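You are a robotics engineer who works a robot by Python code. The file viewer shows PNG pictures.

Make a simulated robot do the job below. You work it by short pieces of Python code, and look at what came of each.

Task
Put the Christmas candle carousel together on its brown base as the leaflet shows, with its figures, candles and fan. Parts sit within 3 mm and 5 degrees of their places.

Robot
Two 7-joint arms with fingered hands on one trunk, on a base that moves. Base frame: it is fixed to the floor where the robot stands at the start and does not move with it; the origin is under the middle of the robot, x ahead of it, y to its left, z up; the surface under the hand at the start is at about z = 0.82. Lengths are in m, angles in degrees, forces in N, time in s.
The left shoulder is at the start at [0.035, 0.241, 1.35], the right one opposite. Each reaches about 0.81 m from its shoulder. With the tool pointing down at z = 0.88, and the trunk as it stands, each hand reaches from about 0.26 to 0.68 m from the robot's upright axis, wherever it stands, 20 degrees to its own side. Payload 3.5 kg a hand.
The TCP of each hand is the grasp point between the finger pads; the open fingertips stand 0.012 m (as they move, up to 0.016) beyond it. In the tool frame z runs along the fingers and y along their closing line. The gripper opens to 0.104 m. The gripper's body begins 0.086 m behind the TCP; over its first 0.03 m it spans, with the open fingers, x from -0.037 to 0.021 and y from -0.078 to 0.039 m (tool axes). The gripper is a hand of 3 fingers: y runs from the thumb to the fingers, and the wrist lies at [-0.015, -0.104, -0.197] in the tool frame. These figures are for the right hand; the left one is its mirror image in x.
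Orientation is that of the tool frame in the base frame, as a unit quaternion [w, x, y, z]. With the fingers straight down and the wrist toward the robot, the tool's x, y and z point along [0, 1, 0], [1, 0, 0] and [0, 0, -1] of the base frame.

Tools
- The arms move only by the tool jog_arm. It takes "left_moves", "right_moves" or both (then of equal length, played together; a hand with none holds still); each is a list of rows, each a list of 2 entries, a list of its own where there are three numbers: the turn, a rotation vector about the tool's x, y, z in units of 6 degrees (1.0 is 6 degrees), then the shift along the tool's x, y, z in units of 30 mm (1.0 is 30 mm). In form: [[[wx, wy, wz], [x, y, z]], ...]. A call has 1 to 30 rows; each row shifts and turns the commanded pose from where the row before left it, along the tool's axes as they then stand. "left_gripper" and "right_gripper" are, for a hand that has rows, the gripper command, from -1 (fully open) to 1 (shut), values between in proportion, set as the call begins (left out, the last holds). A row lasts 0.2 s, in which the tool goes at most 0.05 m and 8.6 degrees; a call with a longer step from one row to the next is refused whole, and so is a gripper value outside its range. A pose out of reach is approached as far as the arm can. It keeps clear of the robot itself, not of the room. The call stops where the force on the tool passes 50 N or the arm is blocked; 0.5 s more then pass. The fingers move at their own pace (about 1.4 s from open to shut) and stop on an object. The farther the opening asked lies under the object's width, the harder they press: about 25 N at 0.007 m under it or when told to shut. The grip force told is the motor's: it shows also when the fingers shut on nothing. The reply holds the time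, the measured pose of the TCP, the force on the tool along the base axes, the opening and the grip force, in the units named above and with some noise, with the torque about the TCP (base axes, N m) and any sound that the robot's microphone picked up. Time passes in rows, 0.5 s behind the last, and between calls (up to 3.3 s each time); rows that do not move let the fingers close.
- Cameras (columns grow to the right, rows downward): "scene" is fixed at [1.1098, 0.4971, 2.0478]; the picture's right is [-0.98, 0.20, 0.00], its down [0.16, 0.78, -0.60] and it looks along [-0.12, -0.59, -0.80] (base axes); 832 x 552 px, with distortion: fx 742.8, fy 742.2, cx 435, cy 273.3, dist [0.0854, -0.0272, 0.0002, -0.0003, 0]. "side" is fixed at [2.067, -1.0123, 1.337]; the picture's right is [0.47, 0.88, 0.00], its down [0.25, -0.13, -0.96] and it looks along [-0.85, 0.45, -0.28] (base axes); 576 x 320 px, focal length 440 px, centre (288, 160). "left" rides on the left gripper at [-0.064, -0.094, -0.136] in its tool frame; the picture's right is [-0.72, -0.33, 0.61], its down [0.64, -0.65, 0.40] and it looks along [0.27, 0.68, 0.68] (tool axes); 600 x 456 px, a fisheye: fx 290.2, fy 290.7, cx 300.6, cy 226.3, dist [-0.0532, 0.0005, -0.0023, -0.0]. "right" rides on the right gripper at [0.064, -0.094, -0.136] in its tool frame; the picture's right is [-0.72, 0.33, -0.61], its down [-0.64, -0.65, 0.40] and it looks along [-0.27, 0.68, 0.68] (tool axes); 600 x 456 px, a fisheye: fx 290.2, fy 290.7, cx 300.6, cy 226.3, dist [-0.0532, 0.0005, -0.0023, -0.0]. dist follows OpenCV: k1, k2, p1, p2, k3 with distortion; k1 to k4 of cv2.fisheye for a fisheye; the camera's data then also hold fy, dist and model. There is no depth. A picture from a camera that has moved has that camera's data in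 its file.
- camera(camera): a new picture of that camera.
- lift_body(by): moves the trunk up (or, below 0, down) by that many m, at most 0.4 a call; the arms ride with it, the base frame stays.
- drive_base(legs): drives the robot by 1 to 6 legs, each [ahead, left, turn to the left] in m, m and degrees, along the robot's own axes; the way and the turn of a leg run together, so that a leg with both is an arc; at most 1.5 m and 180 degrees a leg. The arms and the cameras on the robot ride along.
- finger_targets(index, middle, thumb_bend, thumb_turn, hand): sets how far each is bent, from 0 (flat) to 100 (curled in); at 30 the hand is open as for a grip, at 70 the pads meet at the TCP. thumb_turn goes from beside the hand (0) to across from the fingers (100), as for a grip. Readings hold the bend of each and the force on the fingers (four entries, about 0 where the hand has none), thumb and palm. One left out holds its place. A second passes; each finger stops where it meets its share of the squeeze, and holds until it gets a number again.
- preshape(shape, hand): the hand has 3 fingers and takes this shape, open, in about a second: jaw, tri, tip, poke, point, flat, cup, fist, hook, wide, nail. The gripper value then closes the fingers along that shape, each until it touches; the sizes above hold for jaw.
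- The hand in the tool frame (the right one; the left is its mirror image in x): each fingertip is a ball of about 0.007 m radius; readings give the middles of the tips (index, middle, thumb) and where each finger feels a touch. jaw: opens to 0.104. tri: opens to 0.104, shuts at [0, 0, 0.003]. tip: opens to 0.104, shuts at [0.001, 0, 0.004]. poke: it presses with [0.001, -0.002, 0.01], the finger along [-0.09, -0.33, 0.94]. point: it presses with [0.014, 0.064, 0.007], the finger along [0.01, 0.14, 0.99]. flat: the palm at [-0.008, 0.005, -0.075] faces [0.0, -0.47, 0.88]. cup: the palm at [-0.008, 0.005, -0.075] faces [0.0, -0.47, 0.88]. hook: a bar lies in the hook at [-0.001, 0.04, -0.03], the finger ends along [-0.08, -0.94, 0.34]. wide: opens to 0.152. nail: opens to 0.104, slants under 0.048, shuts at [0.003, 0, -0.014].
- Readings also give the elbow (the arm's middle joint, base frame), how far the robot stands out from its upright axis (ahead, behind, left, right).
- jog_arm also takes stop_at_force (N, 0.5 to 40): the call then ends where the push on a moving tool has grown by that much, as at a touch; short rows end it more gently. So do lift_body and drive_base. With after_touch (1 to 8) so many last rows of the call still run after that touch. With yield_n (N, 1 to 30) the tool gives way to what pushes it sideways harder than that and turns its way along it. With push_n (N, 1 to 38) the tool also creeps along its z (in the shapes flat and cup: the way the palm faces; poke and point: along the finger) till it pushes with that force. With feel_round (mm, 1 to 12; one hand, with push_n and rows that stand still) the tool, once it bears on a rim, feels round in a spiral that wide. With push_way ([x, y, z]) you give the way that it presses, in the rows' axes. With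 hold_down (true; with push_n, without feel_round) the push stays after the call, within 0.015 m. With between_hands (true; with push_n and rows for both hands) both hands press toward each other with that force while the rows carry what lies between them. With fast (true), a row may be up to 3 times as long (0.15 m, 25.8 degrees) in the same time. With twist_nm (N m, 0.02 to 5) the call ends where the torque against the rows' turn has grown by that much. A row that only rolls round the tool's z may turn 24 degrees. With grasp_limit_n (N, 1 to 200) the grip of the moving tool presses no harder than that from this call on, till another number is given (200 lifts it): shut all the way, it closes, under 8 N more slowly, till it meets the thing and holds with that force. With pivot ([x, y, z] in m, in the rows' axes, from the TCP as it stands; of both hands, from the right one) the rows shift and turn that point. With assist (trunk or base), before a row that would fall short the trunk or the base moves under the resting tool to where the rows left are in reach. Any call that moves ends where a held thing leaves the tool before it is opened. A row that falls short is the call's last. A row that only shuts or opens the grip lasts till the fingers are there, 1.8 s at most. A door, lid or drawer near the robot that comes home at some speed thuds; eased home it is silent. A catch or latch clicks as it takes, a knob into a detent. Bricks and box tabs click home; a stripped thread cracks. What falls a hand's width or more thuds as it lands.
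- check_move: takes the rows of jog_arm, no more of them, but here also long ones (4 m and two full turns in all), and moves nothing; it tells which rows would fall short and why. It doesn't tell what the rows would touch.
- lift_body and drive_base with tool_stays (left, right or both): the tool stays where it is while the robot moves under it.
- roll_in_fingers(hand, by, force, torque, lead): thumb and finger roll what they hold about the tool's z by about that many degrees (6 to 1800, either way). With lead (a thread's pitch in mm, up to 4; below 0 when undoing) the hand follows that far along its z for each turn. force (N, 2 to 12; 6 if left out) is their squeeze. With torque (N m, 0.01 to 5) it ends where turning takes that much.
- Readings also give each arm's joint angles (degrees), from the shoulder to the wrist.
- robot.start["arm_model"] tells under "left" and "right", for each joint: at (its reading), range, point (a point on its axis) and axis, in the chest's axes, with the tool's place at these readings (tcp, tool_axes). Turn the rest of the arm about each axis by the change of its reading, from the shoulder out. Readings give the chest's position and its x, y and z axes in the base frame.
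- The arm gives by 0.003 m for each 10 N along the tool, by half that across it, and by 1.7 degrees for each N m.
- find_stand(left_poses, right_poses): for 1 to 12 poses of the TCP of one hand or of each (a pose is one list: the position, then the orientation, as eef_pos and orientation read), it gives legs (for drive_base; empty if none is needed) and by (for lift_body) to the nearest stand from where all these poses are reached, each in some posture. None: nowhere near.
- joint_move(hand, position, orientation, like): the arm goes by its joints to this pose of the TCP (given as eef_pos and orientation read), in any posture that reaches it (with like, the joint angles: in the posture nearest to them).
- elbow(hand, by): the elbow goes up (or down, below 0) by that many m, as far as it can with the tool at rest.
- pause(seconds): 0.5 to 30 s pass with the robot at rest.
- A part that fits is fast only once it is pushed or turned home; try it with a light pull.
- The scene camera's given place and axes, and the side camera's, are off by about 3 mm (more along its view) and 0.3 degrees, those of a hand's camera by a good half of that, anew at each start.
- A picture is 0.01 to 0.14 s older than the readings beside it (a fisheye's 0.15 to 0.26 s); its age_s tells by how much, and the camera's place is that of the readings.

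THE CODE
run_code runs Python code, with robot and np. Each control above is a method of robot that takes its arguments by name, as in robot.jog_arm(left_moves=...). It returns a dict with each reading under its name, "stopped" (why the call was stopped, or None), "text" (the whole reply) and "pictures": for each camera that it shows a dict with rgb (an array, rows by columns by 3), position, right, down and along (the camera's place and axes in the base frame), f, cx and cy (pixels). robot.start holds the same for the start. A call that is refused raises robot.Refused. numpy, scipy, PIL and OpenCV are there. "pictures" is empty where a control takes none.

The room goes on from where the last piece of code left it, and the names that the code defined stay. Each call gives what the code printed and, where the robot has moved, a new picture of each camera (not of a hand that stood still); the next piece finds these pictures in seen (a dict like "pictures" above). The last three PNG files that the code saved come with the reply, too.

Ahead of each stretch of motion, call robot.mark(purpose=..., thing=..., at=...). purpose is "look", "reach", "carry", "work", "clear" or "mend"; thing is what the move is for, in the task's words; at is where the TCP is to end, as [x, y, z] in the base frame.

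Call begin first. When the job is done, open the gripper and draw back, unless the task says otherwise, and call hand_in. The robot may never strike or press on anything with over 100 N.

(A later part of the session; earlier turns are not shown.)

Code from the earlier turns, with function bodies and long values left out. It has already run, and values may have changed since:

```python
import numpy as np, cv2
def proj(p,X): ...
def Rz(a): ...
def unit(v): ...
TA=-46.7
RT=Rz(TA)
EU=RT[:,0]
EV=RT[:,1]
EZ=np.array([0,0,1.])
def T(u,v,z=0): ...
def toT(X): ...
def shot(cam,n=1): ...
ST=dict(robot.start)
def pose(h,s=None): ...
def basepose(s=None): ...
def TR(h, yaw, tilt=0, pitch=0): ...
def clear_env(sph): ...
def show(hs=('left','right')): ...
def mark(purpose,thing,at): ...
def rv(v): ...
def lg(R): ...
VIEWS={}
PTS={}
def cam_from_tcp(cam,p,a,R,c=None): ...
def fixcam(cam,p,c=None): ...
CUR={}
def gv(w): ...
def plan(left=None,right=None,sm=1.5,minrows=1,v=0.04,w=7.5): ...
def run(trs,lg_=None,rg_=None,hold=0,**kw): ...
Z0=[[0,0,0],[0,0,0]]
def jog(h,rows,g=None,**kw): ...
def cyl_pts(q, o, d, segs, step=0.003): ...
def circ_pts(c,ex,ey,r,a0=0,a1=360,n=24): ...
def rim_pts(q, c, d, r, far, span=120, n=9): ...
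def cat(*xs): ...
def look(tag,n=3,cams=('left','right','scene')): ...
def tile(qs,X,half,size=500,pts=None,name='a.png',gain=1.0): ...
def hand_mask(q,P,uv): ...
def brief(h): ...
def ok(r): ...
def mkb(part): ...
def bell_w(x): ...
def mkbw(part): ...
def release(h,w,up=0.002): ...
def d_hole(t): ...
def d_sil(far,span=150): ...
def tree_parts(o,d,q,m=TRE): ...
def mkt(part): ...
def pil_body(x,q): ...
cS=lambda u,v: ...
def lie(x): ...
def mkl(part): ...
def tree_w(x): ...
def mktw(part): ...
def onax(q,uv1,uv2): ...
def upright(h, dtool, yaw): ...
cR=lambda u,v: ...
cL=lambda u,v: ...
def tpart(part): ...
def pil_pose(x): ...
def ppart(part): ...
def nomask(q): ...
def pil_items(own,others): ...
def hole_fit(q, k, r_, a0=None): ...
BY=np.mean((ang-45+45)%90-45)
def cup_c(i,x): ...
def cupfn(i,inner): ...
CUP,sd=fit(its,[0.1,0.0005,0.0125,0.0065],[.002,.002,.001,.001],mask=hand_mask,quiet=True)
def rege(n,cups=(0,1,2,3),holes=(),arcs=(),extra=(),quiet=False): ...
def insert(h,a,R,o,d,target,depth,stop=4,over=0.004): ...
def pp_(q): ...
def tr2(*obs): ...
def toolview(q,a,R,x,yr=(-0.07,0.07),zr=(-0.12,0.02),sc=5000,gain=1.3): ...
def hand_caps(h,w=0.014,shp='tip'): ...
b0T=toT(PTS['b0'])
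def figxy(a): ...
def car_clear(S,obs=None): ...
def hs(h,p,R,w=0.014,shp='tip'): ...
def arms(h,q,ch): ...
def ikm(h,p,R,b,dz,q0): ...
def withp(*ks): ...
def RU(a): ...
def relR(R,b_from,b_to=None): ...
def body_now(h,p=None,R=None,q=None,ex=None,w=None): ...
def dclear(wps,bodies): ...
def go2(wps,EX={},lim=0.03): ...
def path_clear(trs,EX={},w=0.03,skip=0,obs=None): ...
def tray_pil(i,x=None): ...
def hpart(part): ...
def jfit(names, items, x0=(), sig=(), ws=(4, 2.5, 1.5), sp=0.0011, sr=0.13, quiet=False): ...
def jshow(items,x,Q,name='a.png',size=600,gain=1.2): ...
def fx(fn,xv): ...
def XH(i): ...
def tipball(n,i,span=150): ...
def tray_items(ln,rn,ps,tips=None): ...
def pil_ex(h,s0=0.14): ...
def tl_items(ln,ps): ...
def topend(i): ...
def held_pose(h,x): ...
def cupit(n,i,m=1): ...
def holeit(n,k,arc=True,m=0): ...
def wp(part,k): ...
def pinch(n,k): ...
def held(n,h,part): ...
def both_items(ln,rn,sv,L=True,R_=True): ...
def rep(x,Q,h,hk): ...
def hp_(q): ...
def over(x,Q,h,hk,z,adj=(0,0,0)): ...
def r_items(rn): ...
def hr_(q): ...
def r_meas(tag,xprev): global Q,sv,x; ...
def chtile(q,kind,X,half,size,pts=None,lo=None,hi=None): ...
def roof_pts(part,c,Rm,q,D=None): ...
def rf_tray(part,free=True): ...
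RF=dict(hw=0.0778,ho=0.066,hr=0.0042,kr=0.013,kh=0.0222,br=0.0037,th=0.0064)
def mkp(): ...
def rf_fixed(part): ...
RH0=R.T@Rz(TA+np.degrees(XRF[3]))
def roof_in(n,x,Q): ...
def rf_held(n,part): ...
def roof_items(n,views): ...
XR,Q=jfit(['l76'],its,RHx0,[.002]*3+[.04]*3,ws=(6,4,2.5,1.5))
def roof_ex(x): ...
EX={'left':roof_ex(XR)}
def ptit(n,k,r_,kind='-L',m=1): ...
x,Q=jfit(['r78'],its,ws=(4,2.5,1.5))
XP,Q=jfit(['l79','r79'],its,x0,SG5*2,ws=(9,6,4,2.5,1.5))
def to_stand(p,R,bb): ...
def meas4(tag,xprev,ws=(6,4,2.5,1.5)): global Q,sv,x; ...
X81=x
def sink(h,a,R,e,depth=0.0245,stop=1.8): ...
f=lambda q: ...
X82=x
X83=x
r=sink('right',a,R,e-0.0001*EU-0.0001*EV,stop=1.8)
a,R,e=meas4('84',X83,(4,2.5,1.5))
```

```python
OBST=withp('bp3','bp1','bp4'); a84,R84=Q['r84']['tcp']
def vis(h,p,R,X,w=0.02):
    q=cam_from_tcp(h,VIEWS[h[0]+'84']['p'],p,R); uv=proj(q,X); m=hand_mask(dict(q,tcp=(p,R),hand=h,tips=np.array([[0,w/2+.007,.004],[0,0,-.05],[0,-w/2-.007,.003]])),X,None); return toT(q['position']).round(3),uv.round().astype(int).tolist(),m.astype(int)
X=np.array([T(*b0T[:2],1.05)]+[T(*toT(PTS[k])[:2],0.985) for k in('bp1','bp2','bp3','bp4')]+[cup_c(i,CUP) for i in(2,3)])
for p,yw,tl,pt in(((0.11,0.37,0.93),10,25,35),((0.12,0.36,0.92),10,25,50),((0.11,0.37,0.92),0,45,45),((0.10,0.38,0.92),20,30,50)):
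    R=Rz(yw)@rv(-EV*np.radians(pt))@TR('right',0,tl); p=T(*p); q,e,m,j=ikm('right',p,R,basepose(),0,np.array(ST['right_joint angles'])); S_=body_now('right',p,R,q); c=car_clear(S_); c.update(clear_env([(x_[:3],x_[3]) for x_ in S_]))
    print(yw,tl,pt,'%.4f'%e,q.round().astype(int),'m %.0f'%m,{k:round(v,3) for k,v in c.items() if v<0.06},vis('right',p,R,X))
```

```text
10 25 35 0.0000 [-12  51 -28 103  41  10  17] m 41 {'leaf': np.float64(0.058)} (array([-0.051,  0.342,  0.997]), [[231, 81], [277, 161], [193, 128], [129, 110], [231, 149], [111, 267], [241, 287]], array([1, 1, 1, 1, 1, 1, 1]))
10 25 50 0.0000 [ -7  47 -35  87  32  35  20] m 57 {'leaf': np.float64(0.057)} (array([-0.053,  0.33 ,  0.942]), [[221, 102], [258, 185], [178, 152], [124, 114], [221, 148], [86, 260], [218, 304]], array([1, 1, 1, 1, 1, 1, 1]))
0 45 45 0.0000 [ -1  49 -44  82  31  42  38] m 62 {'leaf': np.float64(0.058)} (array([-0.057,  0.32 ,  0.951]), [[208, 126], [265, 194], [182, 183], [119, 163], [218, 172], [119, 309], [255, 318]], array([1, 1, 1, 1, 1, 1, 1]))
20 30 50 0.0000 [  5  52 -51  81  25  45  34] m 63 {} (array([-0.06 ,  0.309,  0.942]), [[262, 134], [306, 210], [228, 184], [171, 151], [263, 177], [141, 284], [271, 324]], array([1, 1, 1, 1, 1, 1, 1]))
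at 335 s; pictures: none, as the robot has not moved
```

```python
Rv=Rz(10)@rv(-EV*np.radians(45))@TR('right',0,30); pv=T(0.105,0.375,0.925)
def mkp():
    CUR['right']=(a84,R84); return plan(right=[(a84+0.035*EZ,R84,0.015),(T(0.11,0.41,1.0),rv(lg(Rv@R84.T)*0.2)@R84,0.03),(pv,Rv)])
trs=mkp(); path_clear(trs,{'left':EX['left']},0.03)
mark('clear','pillar',pv)
r=jog('right',[Z0],gv(0.028)); brief('right'); assert max(ST['right_finger forces'])<1
trs=mkp(); r=run(trs,hold=2); ok(r); show()
l,r_,sv=look('85',4); d85=fixcam('side',shot('side',4)); d85['name']='d85'
tile([l,r_,sv],T(*b0T[:2],0.99),0.13,600,None,'a.png',1.2)
```

```text
right ik 0.0000 margin 15 j4 [ -5  52 -42  92  38  33  21] bp4:5 bp4:5 bp4:5 bp4:9 bp4:5 bp4:15 bp4:25 bp4:27 bp4:32 bp4:38 bp4:46 bp4:53 bp4:61 bp4:67 base:65
hands 0.118
right w 0.0255 g 0.1 ff [0.0, 0.0, 0.1, 0.0, 0.0, 0.1] tips [[-0.0001, 0.0227, 0.0053], [-0.0082, -0.0051, -0.0475], [0.0002, -0.0222, 0.0032]] touch None F [-0.1 -0.2  0.3]
right miss mm [-0.   0.  -0.4] deg [-0.2 -0.1  0.1]
t 340.6 stop None base [-0.285  0.597  0.5  ] chest z 1.352
left [0.0512 0.7162 1.0611] y [ 0.987 -0.16   0.003] z [-0.077 -0.492 -0.867] w 0.0193 g 11.2 F [ 0.4 -0.7 -0.8] q [  75   66 -105  141   23  -44  100]
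right [0.105  0.375  0.9246] y [0.694 0.127 0.708] z [ 0.517  0.597 -0.613] w 0.0255 g 0.0 F [-0.3 -0.4  0.9] q [ -4  53 -44  92  40  33  19]
tile l85 (np.int64(291), np.int64(69)) 3.333
tile r85 (np.int64(109), np.int64(53)) 2.83
tile s85 (np.int64(536), np.int64(302)) 3.333
at 341 s; pictures: scene, right, side, a.png
```

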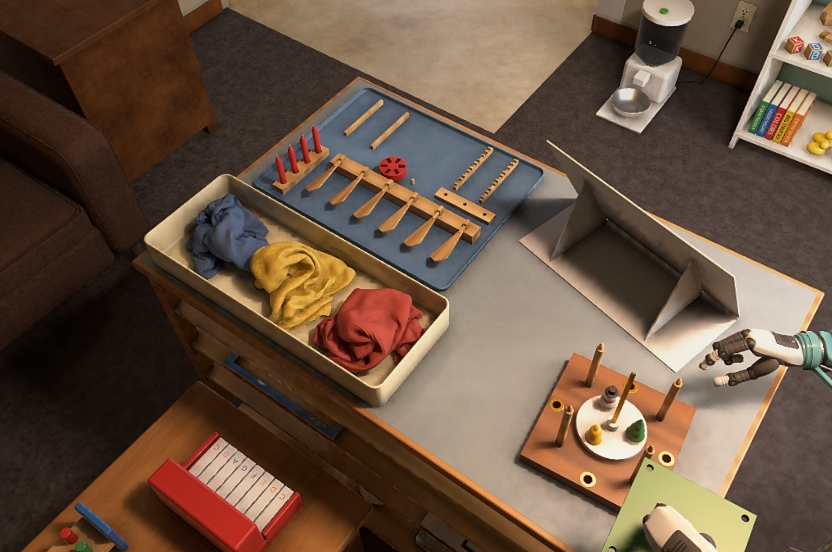

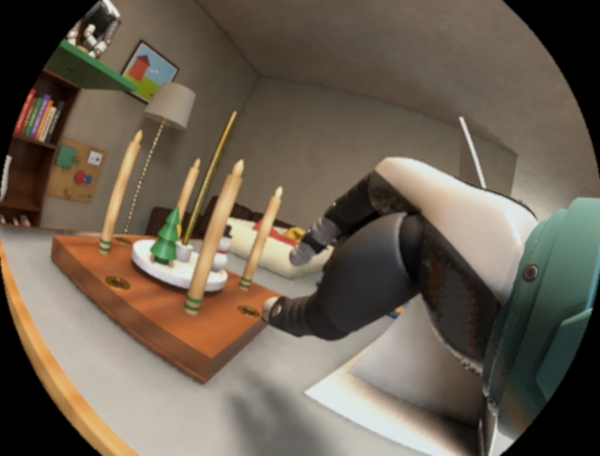

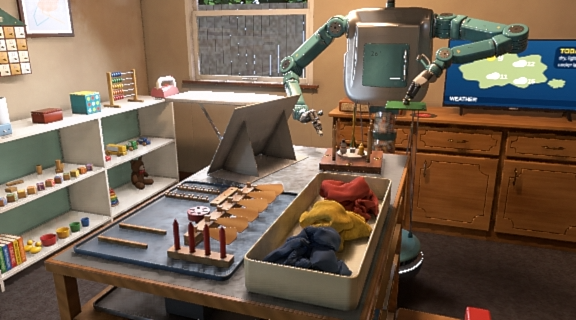

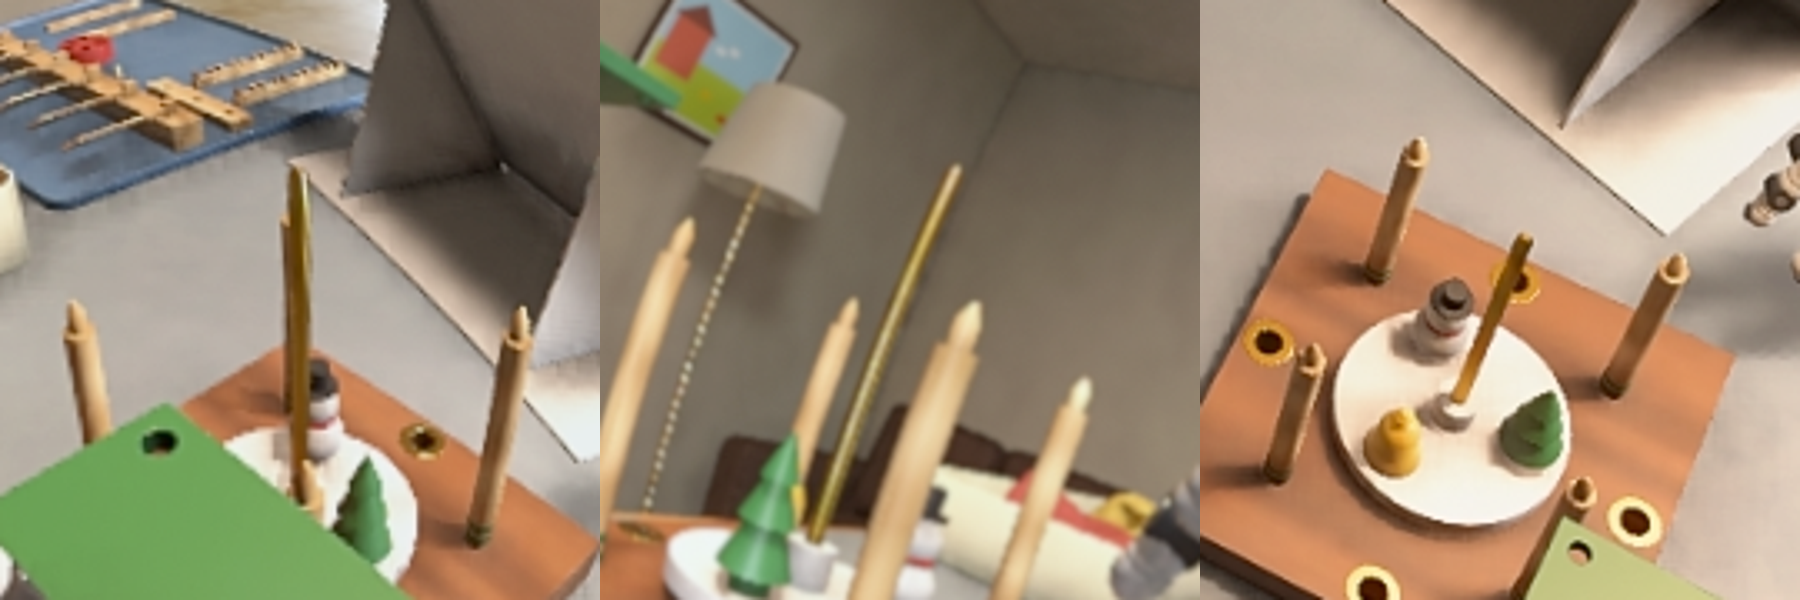

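```python
PK=['bp1','bp2','bp3','bp4']
def pil_ax(i,ln): d=unit(EZ+ln[2*i]*EU+ln[2*i+1]*EV); return PTS[PK[i]]-0.022*d,d
def pst(i,part,k0=0):
    def fn(x,q,Q):
        o,d=pil_ax(i,x[k0:k0+8])
        if part=='low': return cyl_pts(q,o,d,[(0.041,0.075,.007,.007)],0.004)
        if part=='up': return cyl_pts(q,o,d,[(0.10,0.143,.007,.007)],0.003)
        if part=='pin': return cyl_pts(q,o,d,[(0.149,0.153,.004,.004),(0.155,0.160,.0036,.0016)],0.0015)
        if part=='rings': return cat(*[(lambda P,N,Tn:(P,np.tile(sg*d,(len(P),1)),Tn))(*rim_pts(q,o+s*d,d,0.0071,False,110,4)) for s,sg in((0.0258,-1),(0.0298,1),(0.0342,-1),(0.0382,1))])
    return fn
def sh_top(x3): return PTS['b0']+RT@np.array([x3[0],x3[1],0])+(x3[2]-PTS['b0'][2])*EZ
def sh_ax(x3): top=sh_top(x3); return top,unit(top-PTS['b0']+0.01*EZ)
def shp(part,k0=8,s0=-0.12):
    def fn(x,q,Q):
        top,d=sh_ax(x[k0:k0+3])
        if part=='rod': return cyl_pts(q,top,d,[(s0,-0.006,.003,.003)],0.003)
        return cat(cyl_pts(q,top,d,[(-0.004,-0.001,.0028,.0015)],0.001),(top[None],d[None],unit(np.cross(d,top-q['position']))[None]))
    return fn
its=[cupit('l85',3,0),cupit('r85',2),cupit('r85',3)]
for i in range(4): its+=[('r85','RB',pst(i,'up'),1),('r85','RB',pst(i,'pin'),1),(sv,'col',pst(i,'up'),0,0.5)]
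its+=[('r85','GR',pst(i,'rings'),1) for i in(0,2,3)]+[('l85','GR',pst(3,'rings'),0),('l85','col',pst(3,'low'),0)]
for i in(1,3): its+=[('l85','RB',pst(i,'up'),0),('l85','RB',pst(i,'pin'),0)]
its+=[('l85','col',pst(2,'pin'),0)]
for n in('r85',sv): its+=[(n,'GB',shp('rod'),0),(n,'GB',shp('tip'),0)]
its+=[('l85','GB',shp('rod',s0=-0.018),0),('l85','GB',shp('tip'),0)]
XS,Q=jfit(['l85','r85'],its,[0]*8+[0.003,0,1.0495],[0.02]*8+[0.005,0.005,0.002],ws=(6,4,2.5,1.5)); jshow(its,XS,Q,size=600); Q85=Q
print('tip offsets mm',(XS[:8].reshape(4,2)*140).round(1).tolist(),'shaft',XS[8:].round(4))
its=roof_items('l85',['l85']); XR,Q=jfit(['l85'],its,XR,[.002]*3+[.04]*3,ws=(4,2.5,1.5)); print(np.degrees(XR[3:]))
```

```text
jfit ['19/24', '23/24', '17/24', '18/30', '0/14', '15/30', '30/30', '7/14', '29/30', '30/30', '5/14', '13/30', '30/30', '6/14', '18/30', '12/16', '15/16', '16/16', '5/16', '12/18', '30/30', '11/14', '27/30', '8/14', '8/14', '63/76', '5/9', '41/76', '8/9', '4/8', '8/9']
  l85 [-0.2  0.2 -0.4] [ 0.04  0.09 -0.12] sd [0.5 0.7 0.8]
  r85 [ 0.2 -0.6  0.2] [0.03 0.06 0.03] sd [0.5 0.3 0.3]
  x [ 0.0091  0.0038 -0.0003 -0.0018  0.0062  0.0176 -0.0004 -0.0016  0.0007 -0.0005  1.051 ] sd [0.0037 0.0029 0.0023 0.0027 0.0018 0.0029 0.0019 0.0025 0.0002 0.0003 0.0007]
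tip offsets mm [[1.3, 0.5], [-0.0, -0.3], [0.9, 2.5], [-0.1, -0.2]] shaft [ 0.0007 -0.0005  1.051 ]
jfit ['23/24', '11/24', '14/24', '18/24', '13/14', '0/14', '11/14', '12/14', '22/42', '0/14']
  l85 [ 0. -0. -0.] [ 0. -0. -0.] sd [1.1 1.1 1.1]
  x [ 0.0069 -0.0016  0.0147 -0.0186  0.0053  0.0424] sd [0.0001 0.0001 0.0001 0.0017 0.0024 0.0011]
[-1.0669  0.3025  2.4271]
at 341 s; pictures: a.png
```

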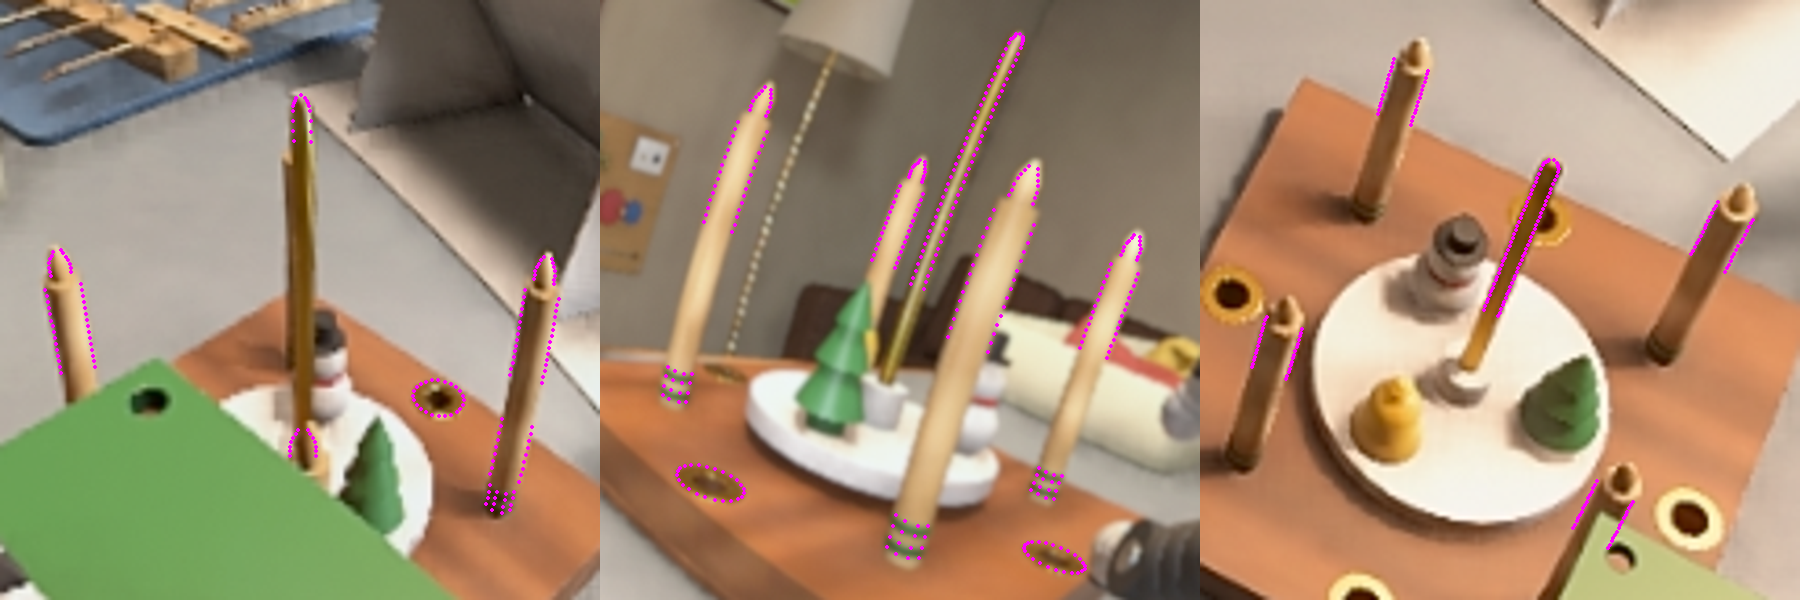

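```python
RG=Rz(TA+BY); top=sh_top(XS[8:])
def roof_tcp(x,cb,Rg=RG):
    # tool pose that puts the roof's underside centre at cb
    Rm=RH0@rv(x[3:6]); cands=[Rg@Rz(90*k)@Rm.T for k in range(4)]; R0=pose('left')[1]; R=min(cands,key=lambda R_:np.linalg.norm(lg(R_@R0.T))); return cb+RF['th']*EZ-R@x[:3],R
pT,RT_=roof_tcp(XR,top+0.005*EZ); a,R=Q85['l85']['tcp']; CUR['left']=(a,R); EX={'left':roof_ex(XR)}
trs=plan(left=[(a+0.25*(pT-a)*[1,1,0]+(pT[2]+0.012-a[2])*EZ,RT_,0.025),(pT+0.012*EZ,RT_,0.03),(pT,RT_,0.006)]); path_clear(trs,EX,0.02); print(toT(pT),np.degrees(lg(RT_@R.T)@RT))
mark('carry','roof',pT)
r=run(trs,hold=2); ok(r); brief('left')
l,r_,sv=look('86',4)
tile([l,r_,sv],T(*b0T[:2],1.03),0.13,600,None,'a.png',1.2)
```

```text
left ik 0.0000 margin 3 j4 [ 81  21 -97  99  39 -48 100] bp3:62 bp3:62 bp3:65 bp3:70 shaft:61 shaft:38 shaft:22 shaft:17 shaft:26 shaft:33 shaft:31 shaft:27 shaft:22 shaft:20
hands 0.112
[0.2058 0.5334 1.0787] [-0.3161 -0.8058  2.047 ]
left miss mm [ 1.  -0.3  1.1] deg [-0.1 -0.1 -0.1]
left w 0.0193 g 12.3 ff [11.4, 0.0, 0.0, 0.0, 11.4, 0.0] tips [[0.0005, 0.0153, 0.0038], [0.0083, -0.0023, -0.0592], [-0.0007, -0.0184, 0.0023]] touch [[0.0002, 0.0121, 0.0046], None, [-0.0007, -0.0132, 0.0018]] F [-0.1 -0.5 -1.1]
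tile l86 (np.int64(170), np.int64(167)) 1.948
tile r86 (np.int64(123), np.int64(22)) 2.857
tile s86 (np.int64(539), np.int64(287)) 3.261
at 344 s; pictures: scene, left, side, a.png
```

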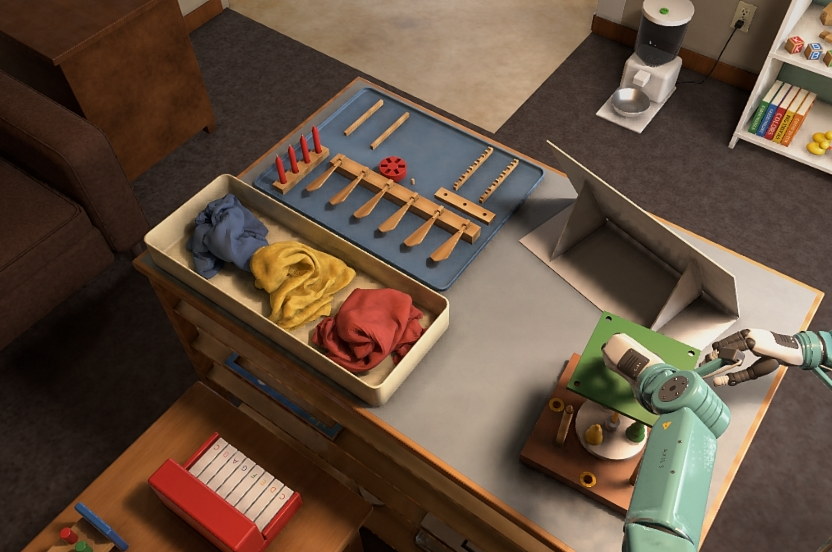

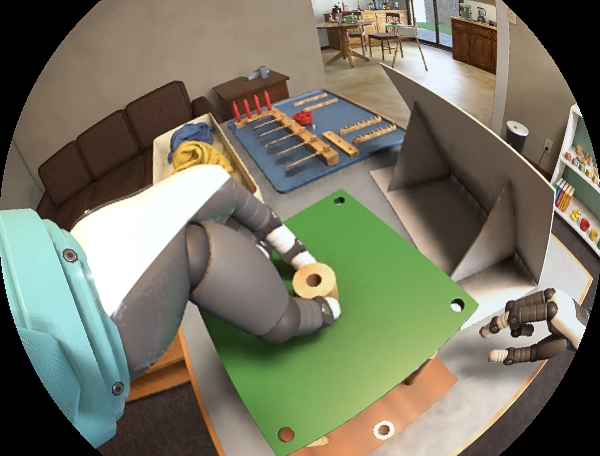

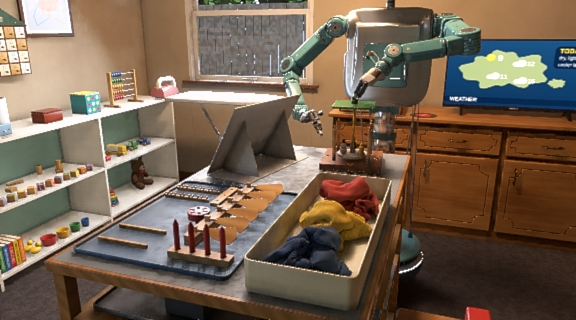

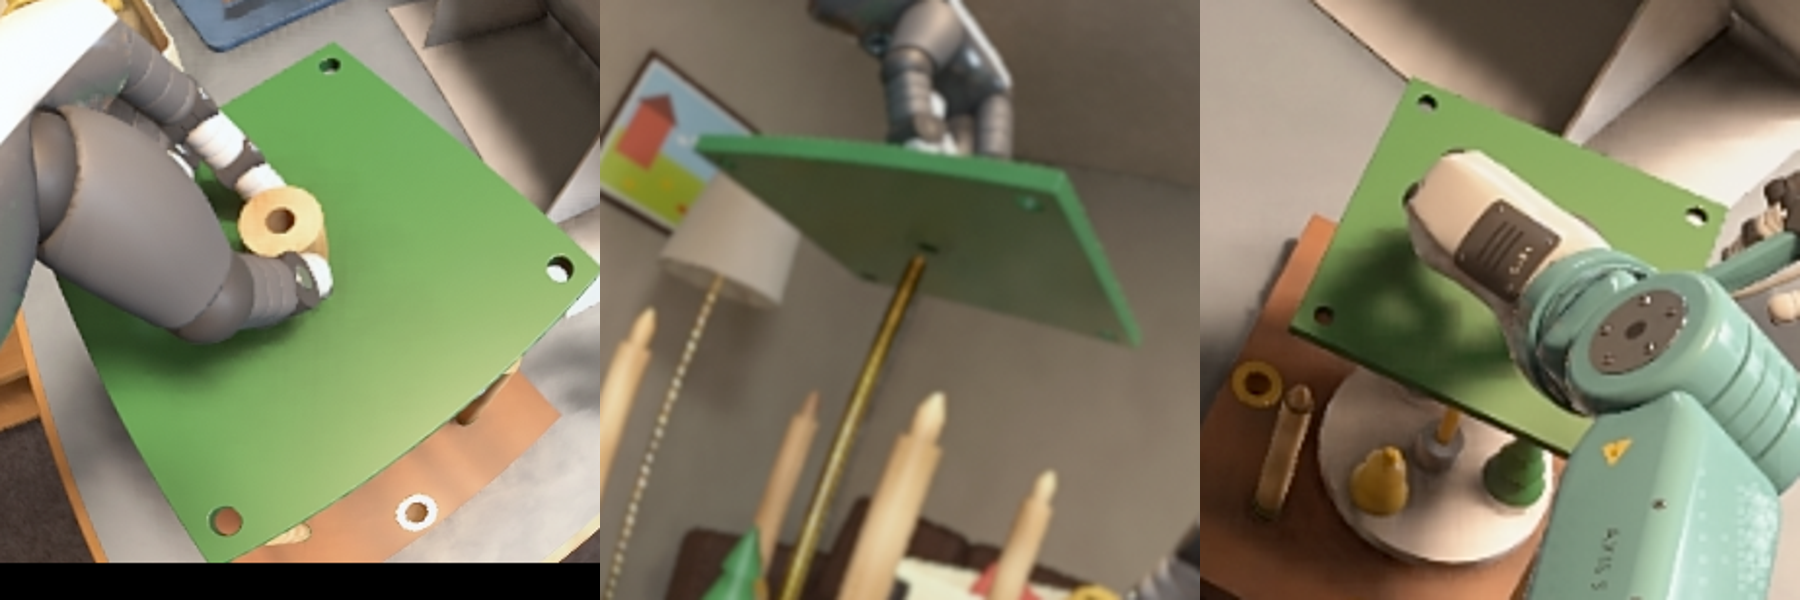

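```python
def rf_under(n,k=None):
    def fn(x,q,Q):
        c,Rm=roof_in(n,x,Q); ex,ey,ez=Rm.T; cb=c-RF['th']*ez
        if k is None: return circ_pts(cb,ex,ey,RF['br'],0,360,12)
        e1=[ex,ey,-ex,-ey][k]; return circ_pts(cb+RF['ho']*(e1+np.cross(ez,e1)),ex,ey,RF['hr'],0,360,12)
    return fn
def fixed(fn,xv): return lambda x,q,Q:fn(xv,q,Q)
def roof_all(tag,sv,shaft=True,extra=()):
    ln,rn='l'+tag,'r'+tag
    its=[(ln,'col',rf_held(ln,'edge%d'%k),1) for k in range(4)]+[(ln,'col',rf_held(ln,'hole%d'%k),1) for k in range(4)]+[(ln,'RG',rf_held(ln,'knob'),1),cupit(ln,2)]
    its+=[(rn,'GR',rf_held(ln,'edge%d'%k),1) for k in range(4)]+[(sv,'GR',rf_held(ln,'edge%d'%k),0,0.6) for k in range(4)]+[(sv,'col',rf_held(ln,'hole%d'%k),0,0.6) for k in range(4)]
    its+=[cupit(rn,2),cupit(rn,3)]+[(rn,'RB',fixed(pst(i,'up'),XS),1) for i in range(4)]+[(rn,'GR',fixed(pst(i,'rings'),XS),1) for i in(0,2,3)]
    return its+list(extra)
def roof_rep(x,Q,tag,tgt):
    c,Rm=roof_in('l'+tag,x,Q); cb=c-RF['th']*Rm[:,2]; Rt=RT.T@Rm; yaw=(np.degrees(np.arctan2(Rt[1,0],Rt[0,0]))-BY+45)%90-45
    print('underside centre - target',((cb-tgt)@RT).round(4),'tilt',np.degrees(Rt[:2,2]).round(2),'yaw err %.2f'%yaw); return cb
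its=roof_all('86',sv,extra=[('r86','-L',rf_under('l86'),0),('r86','GB',fixed(shp('rod'),XS),0)])
x,Q=jfit(['l86','r86'],its,XR,[.002]*3+[.04]*3,ws=(5,3,2,1.5)); jshow(its,x,Q,size=600); XR=x; Q86=Q; cb=roof_rep(x,Q,'86',top)
tile([Q['r86']],top,0.02,600,lambda q:np.vstack([rf_under('l86')(x,q,Q)[0],shp('rod')(XS,q,Q)[0],shp('tip')(XS,q,Q)[0]]),'b.png',1.6)
```

```text
jfit ['24/24', '9/24', '14/24', '10/24', '11/14', '0/14', '10/14', '9/14', '20/42', '24/24', '24/24', '13/24', '11/24', '24/24', '17/24', '20/24', '17/24', '5/24', '6/14', '7/14', '5/14', '13/14', '23/24', '16/24', '19/30', '30/30', '30/30', '30/30', '13/16', '15/16', '16/16', '7/12', '58/76']
  l86 [ 0.1  0.9 -1. ] [ 0.01 -0.06 -0.2 ] sd [0.2 0.2 0.3]
  r86 [ 0.4 -0.4 -0.3] [-0.    0.09 -0.  ] sd [0.3 0.1 0.3]
  x [ 0.0066 -0.0015  0.0151 -0.0184 -0.011   0.0439] sd [0.0001 0.0001 0.0001 0.0015 0.0018 0.001 ]
underside centre - target [ 0.0016 -0.0002  0.005 ] tilt [-0.12  1.15] yaw err 0.18
tile r86 (np.int64(219), np.int64(95)) 18.75
at 344 s; pictures: a.png, b.png
```

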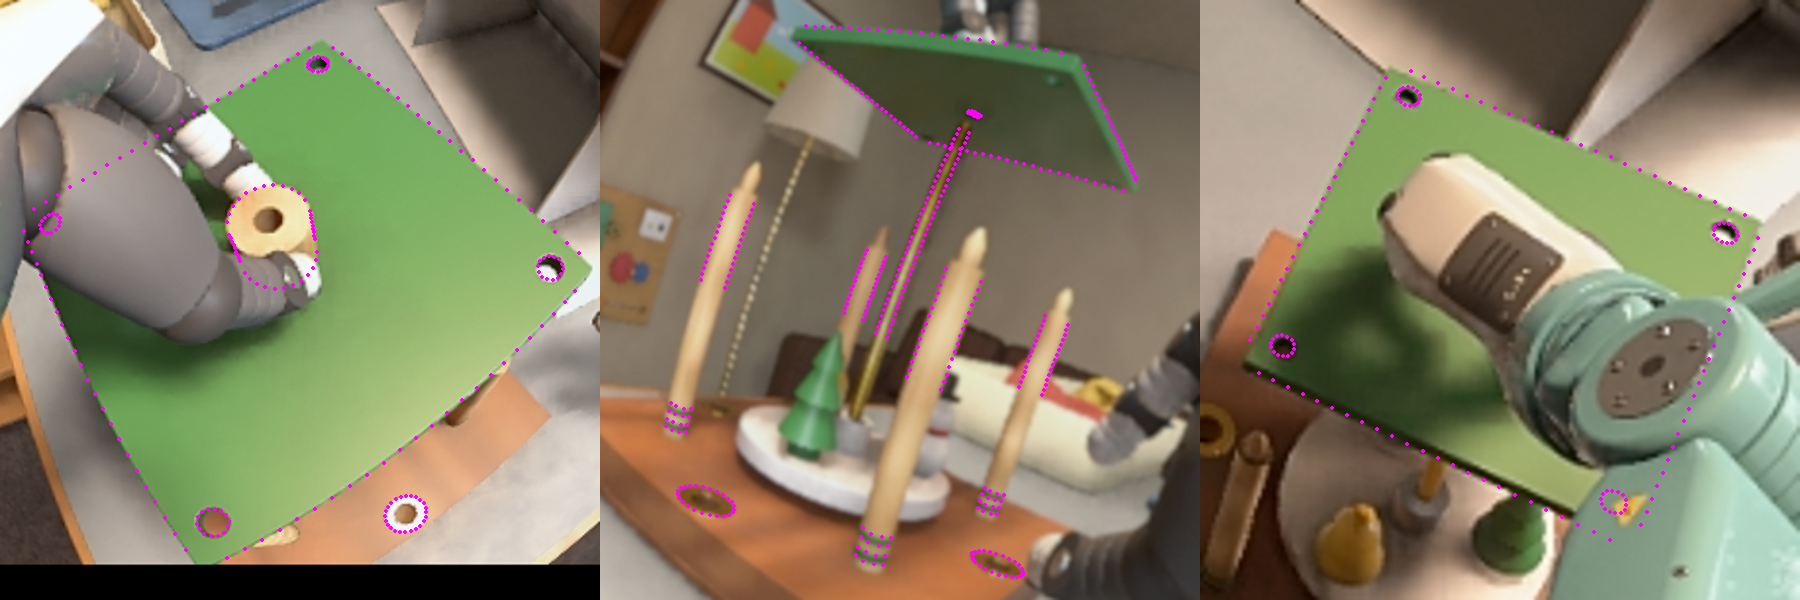

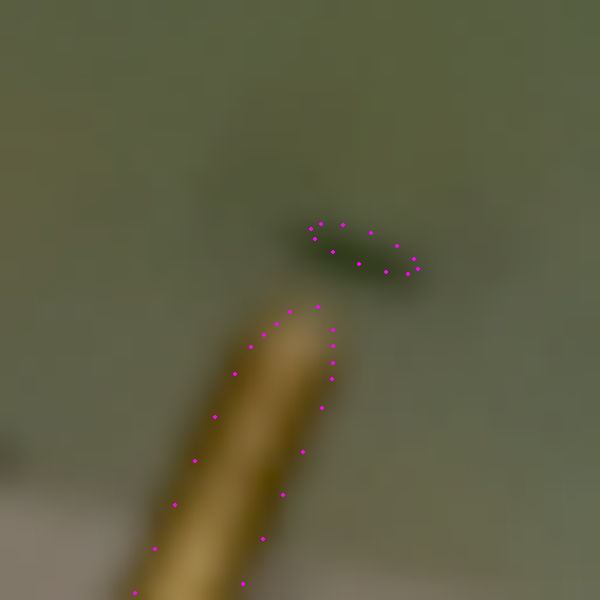

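```python
CUR['left']=Q['l86']['tcp']; p1,R1=roof_tcp(XR,top); cP=T(*b0T[:2],0.9925); p2,_=roof_tcp(XR,cP)
trs=plan(left=[(p1+0.002*EZ,R1,0.002),(p1-0.006*EZ,R1,0.002),(p2,R1,0.005)],w=1.5,sm=1)
r=run(trs,hold=2,stop_at_force=3); brief('left')
l,r_,sv=look('87',4)
its=roof_all('87',sv); x,Q=jfit(['l87','r87'],its,XR,[.002]*3+[.04]*3,ws=(6,4,2.5,1.5)); jshow(its,x,Q,size=600); XR=x; Q87=Q; cb=roof_rep(x,Q,'87',cP)
def tips_all(): return np.array([pil_ax(i,XS)[0]+0.162*pil_ax(i,XS)[1] for i in range(4)])
tile([Q['r87']],cP,0.11,1000,lambda q:np.vstack([rf_under('l87',k)(x,q,Q)[0] for k in range(4)]),'b.png',1.6)
```

```text
left miss mm [-2.2 -1.   1.9] deg [ 0.2  0.1 -0.1]
left w 0.0185 g 8.3 ff [7.8, 0.1, 0.1, 0.0, 7.8, 0.0] tips [[-0.001, 0.0158, 0.0041], [0.0083, -0.0023, -0.0592], [-0.0004, -0.0186, 0.0036]] touch [[-0.0022, 0.012, 0.0042], None, [-0.0016, -0.0125, 0.0026]] F [-0.   0.  -1.1]
jfit ['23/24', '9/24', '14/24', '18/24', '11/14', '0/14', '8/14', '11/14', '19/42', '24/24', '24/24', '1/24', '2/24', '24/24', '24/24', '24/24', '22/24', '5/24', '9/14', '14/14', '2/14', '10/14', '24/24', '20/24', '19/30', '30/30', '30/30', '30/30', '13/16', '16/16', '16/16']
  l87 [ 0.2 -0.3  0.1] [-0.04 -0.01  0.03] sd [0.2 0.2 0.2]
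  r87 [-0.  -0.9  0.1] [0.05 0.06 0.05] sd [0.3 0.2 0.3]
  x [ 0.0067 -0.0015  0.0155 -0.0221 -0.0042  0.0437] sd [0.0001 0.0001 0.0001 0.0015 0.0019 0.001 ]
underside centre - target [-0.0009 -0.001   0.0009] tilt [ 0.29 -0.53] yaw err -0.04
tile r87 (np.int64(124), np.int64(65)) 5.495
at 348 s; pictures: scene, left, side, a.png, b.png
```

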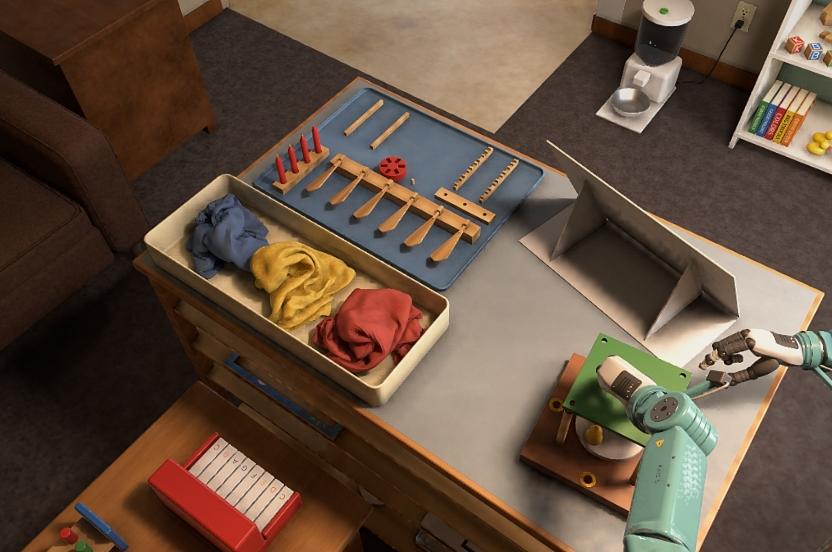

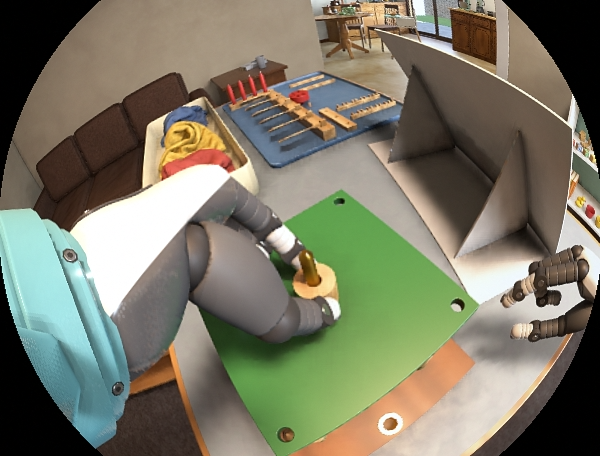

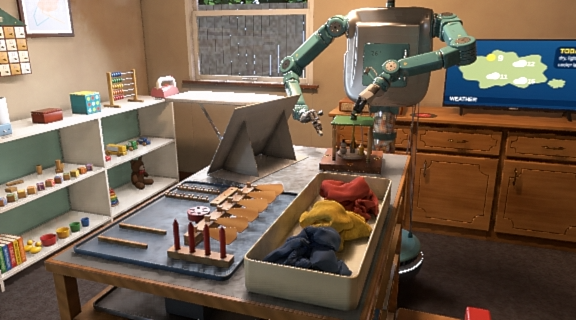

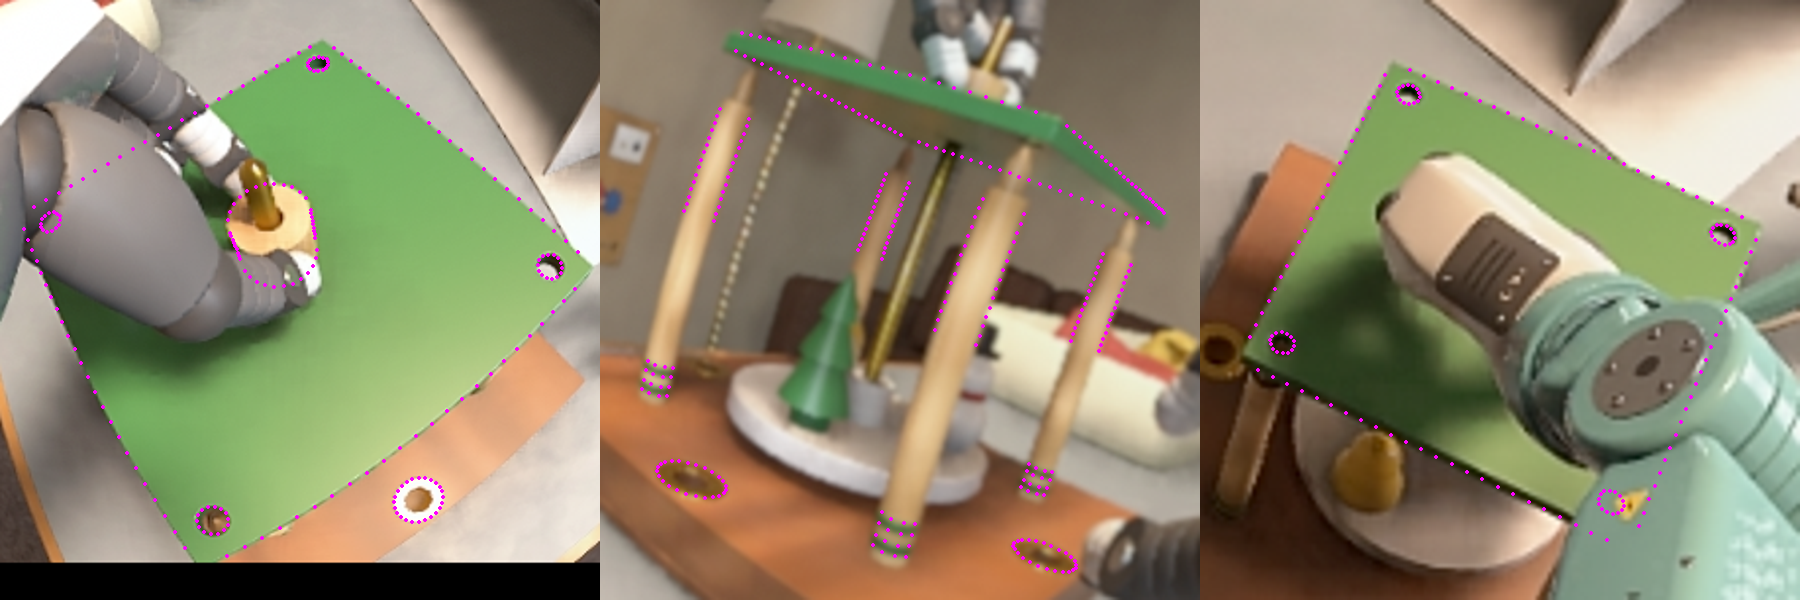

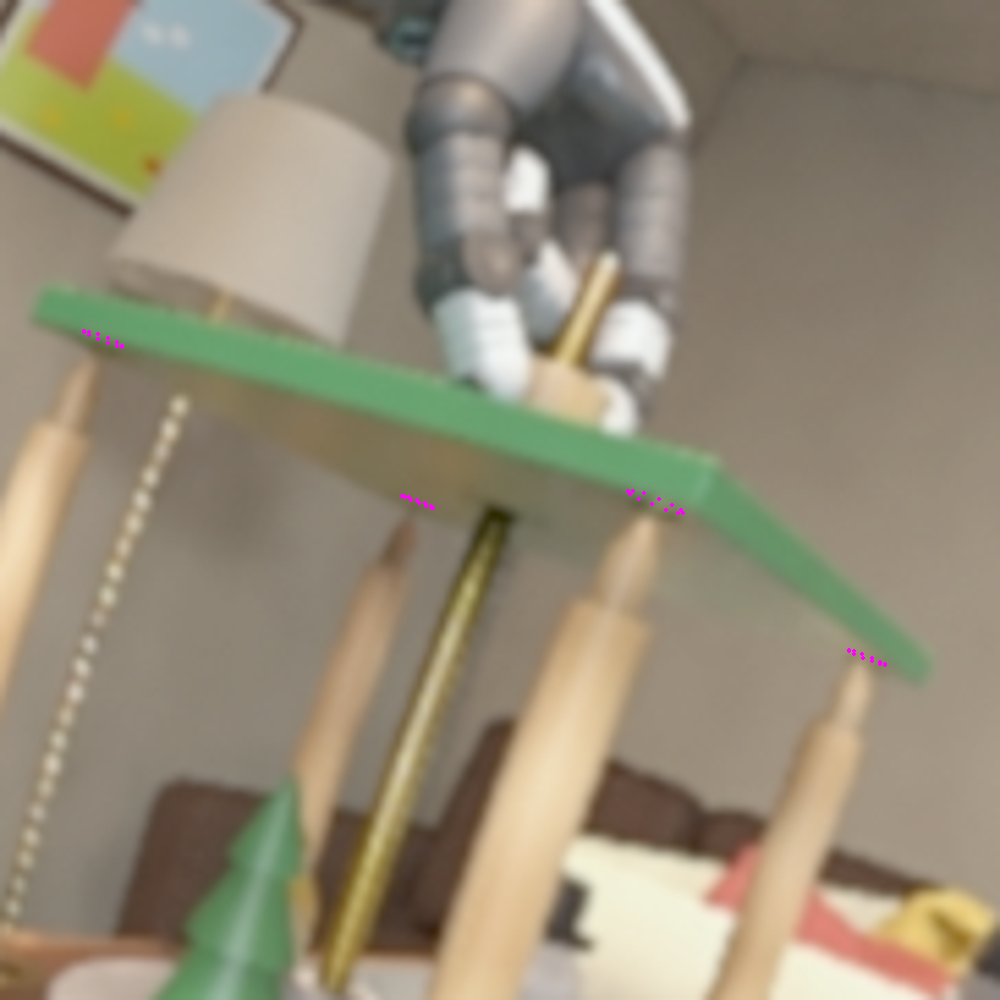

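```python
CUR['left']=Q['l87']['tcp']; cS=T(*b0T[:2],0.9741); p1,R1=roof_tcp(XR,cP+0.0003*EV+0.0003*EU); p2,_=roof_tcp(XR,cS-0.003*EZ)
mark('carry','roof',p2)
trs=plan(left=[(p1-0.002*EZ,R1,0.002),(p2,R1,0.003)],w=1.5,sm=1)
r=run(trs,hold=2,stop_at_force=4); brief('left')
l,r_,sv=look('88',4)
its=roof_all('88',sv); x,Q=jfit(['l88','r88'],its,XR,[.002]*3+[.04]*3,ws=(6,4,2.5,1.5)); XR=x; Q88=Q; cb=roof_rep(x,Q,'88',cS)
tile([Q['r88'],Q['l88']],cS,0.11,800,None,'b.png',1.4)
```

```text
left miss mm [0.3 1.  5.7] deg [ 0.1  0.  -0.2]
STOPPED stopped in row 10 (left hand): the force on the tool changed by as much as was asked; the 
left w 0.019 g 9.1 ff [9.3, 0.0, 0.1, 0.1, 9.0, 0.1] tips [[-0.0003, 0.0158, 0.004], [0.0083, -0.0023, -0.0592], [-0.0004, -0.0186, 0.0036]] touch [[0.0004, 0.0122, 0.0035], None, [-0.0009, -0.0134, 0.0029]] F [0.3 0.2 1.3]
jfit ['24/24', '10/24', '13/24', '17/24', '10/14', '0/14', '11/14', '12/14', '20/42', '24/24', '23/24', '3/24', '5/24', '22/24', '24/24', '24/24', '21/24', '6/24', '10/14', '11/14', '5/14', '11/14', '22/24', '17/24', '20/30', '27/30', '29/30', '29/30', '13/16', '16/16', '16/16']
  l88 [-0.2 -0.3  0.4] [-0.1  -0.04 -0.06] sd [0.2 0.2 0.2]
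  r88 [-0.5 -0.7 -0. ] [ 0.01 -0.13  0.16] sd [0.3 0.2 0.3]
  x [ 0.0069 -0.0015  0.0151 -0.0208  0.0015  0.0508] sd [0.0001 0.0001 0.0001 0.0015 0.0019 0.0009]
underside centre - target [-0.      0.0007  0.0027] tilt [-0.19 -0.3 ] yaw err 0.38
tile r88 (np.int64(118), np.int64(80)) 4.396
tile l88 (np.int64(177), np.int64(159)) 2.778
at 350 s; pictures: scene, left, side, b.png
```

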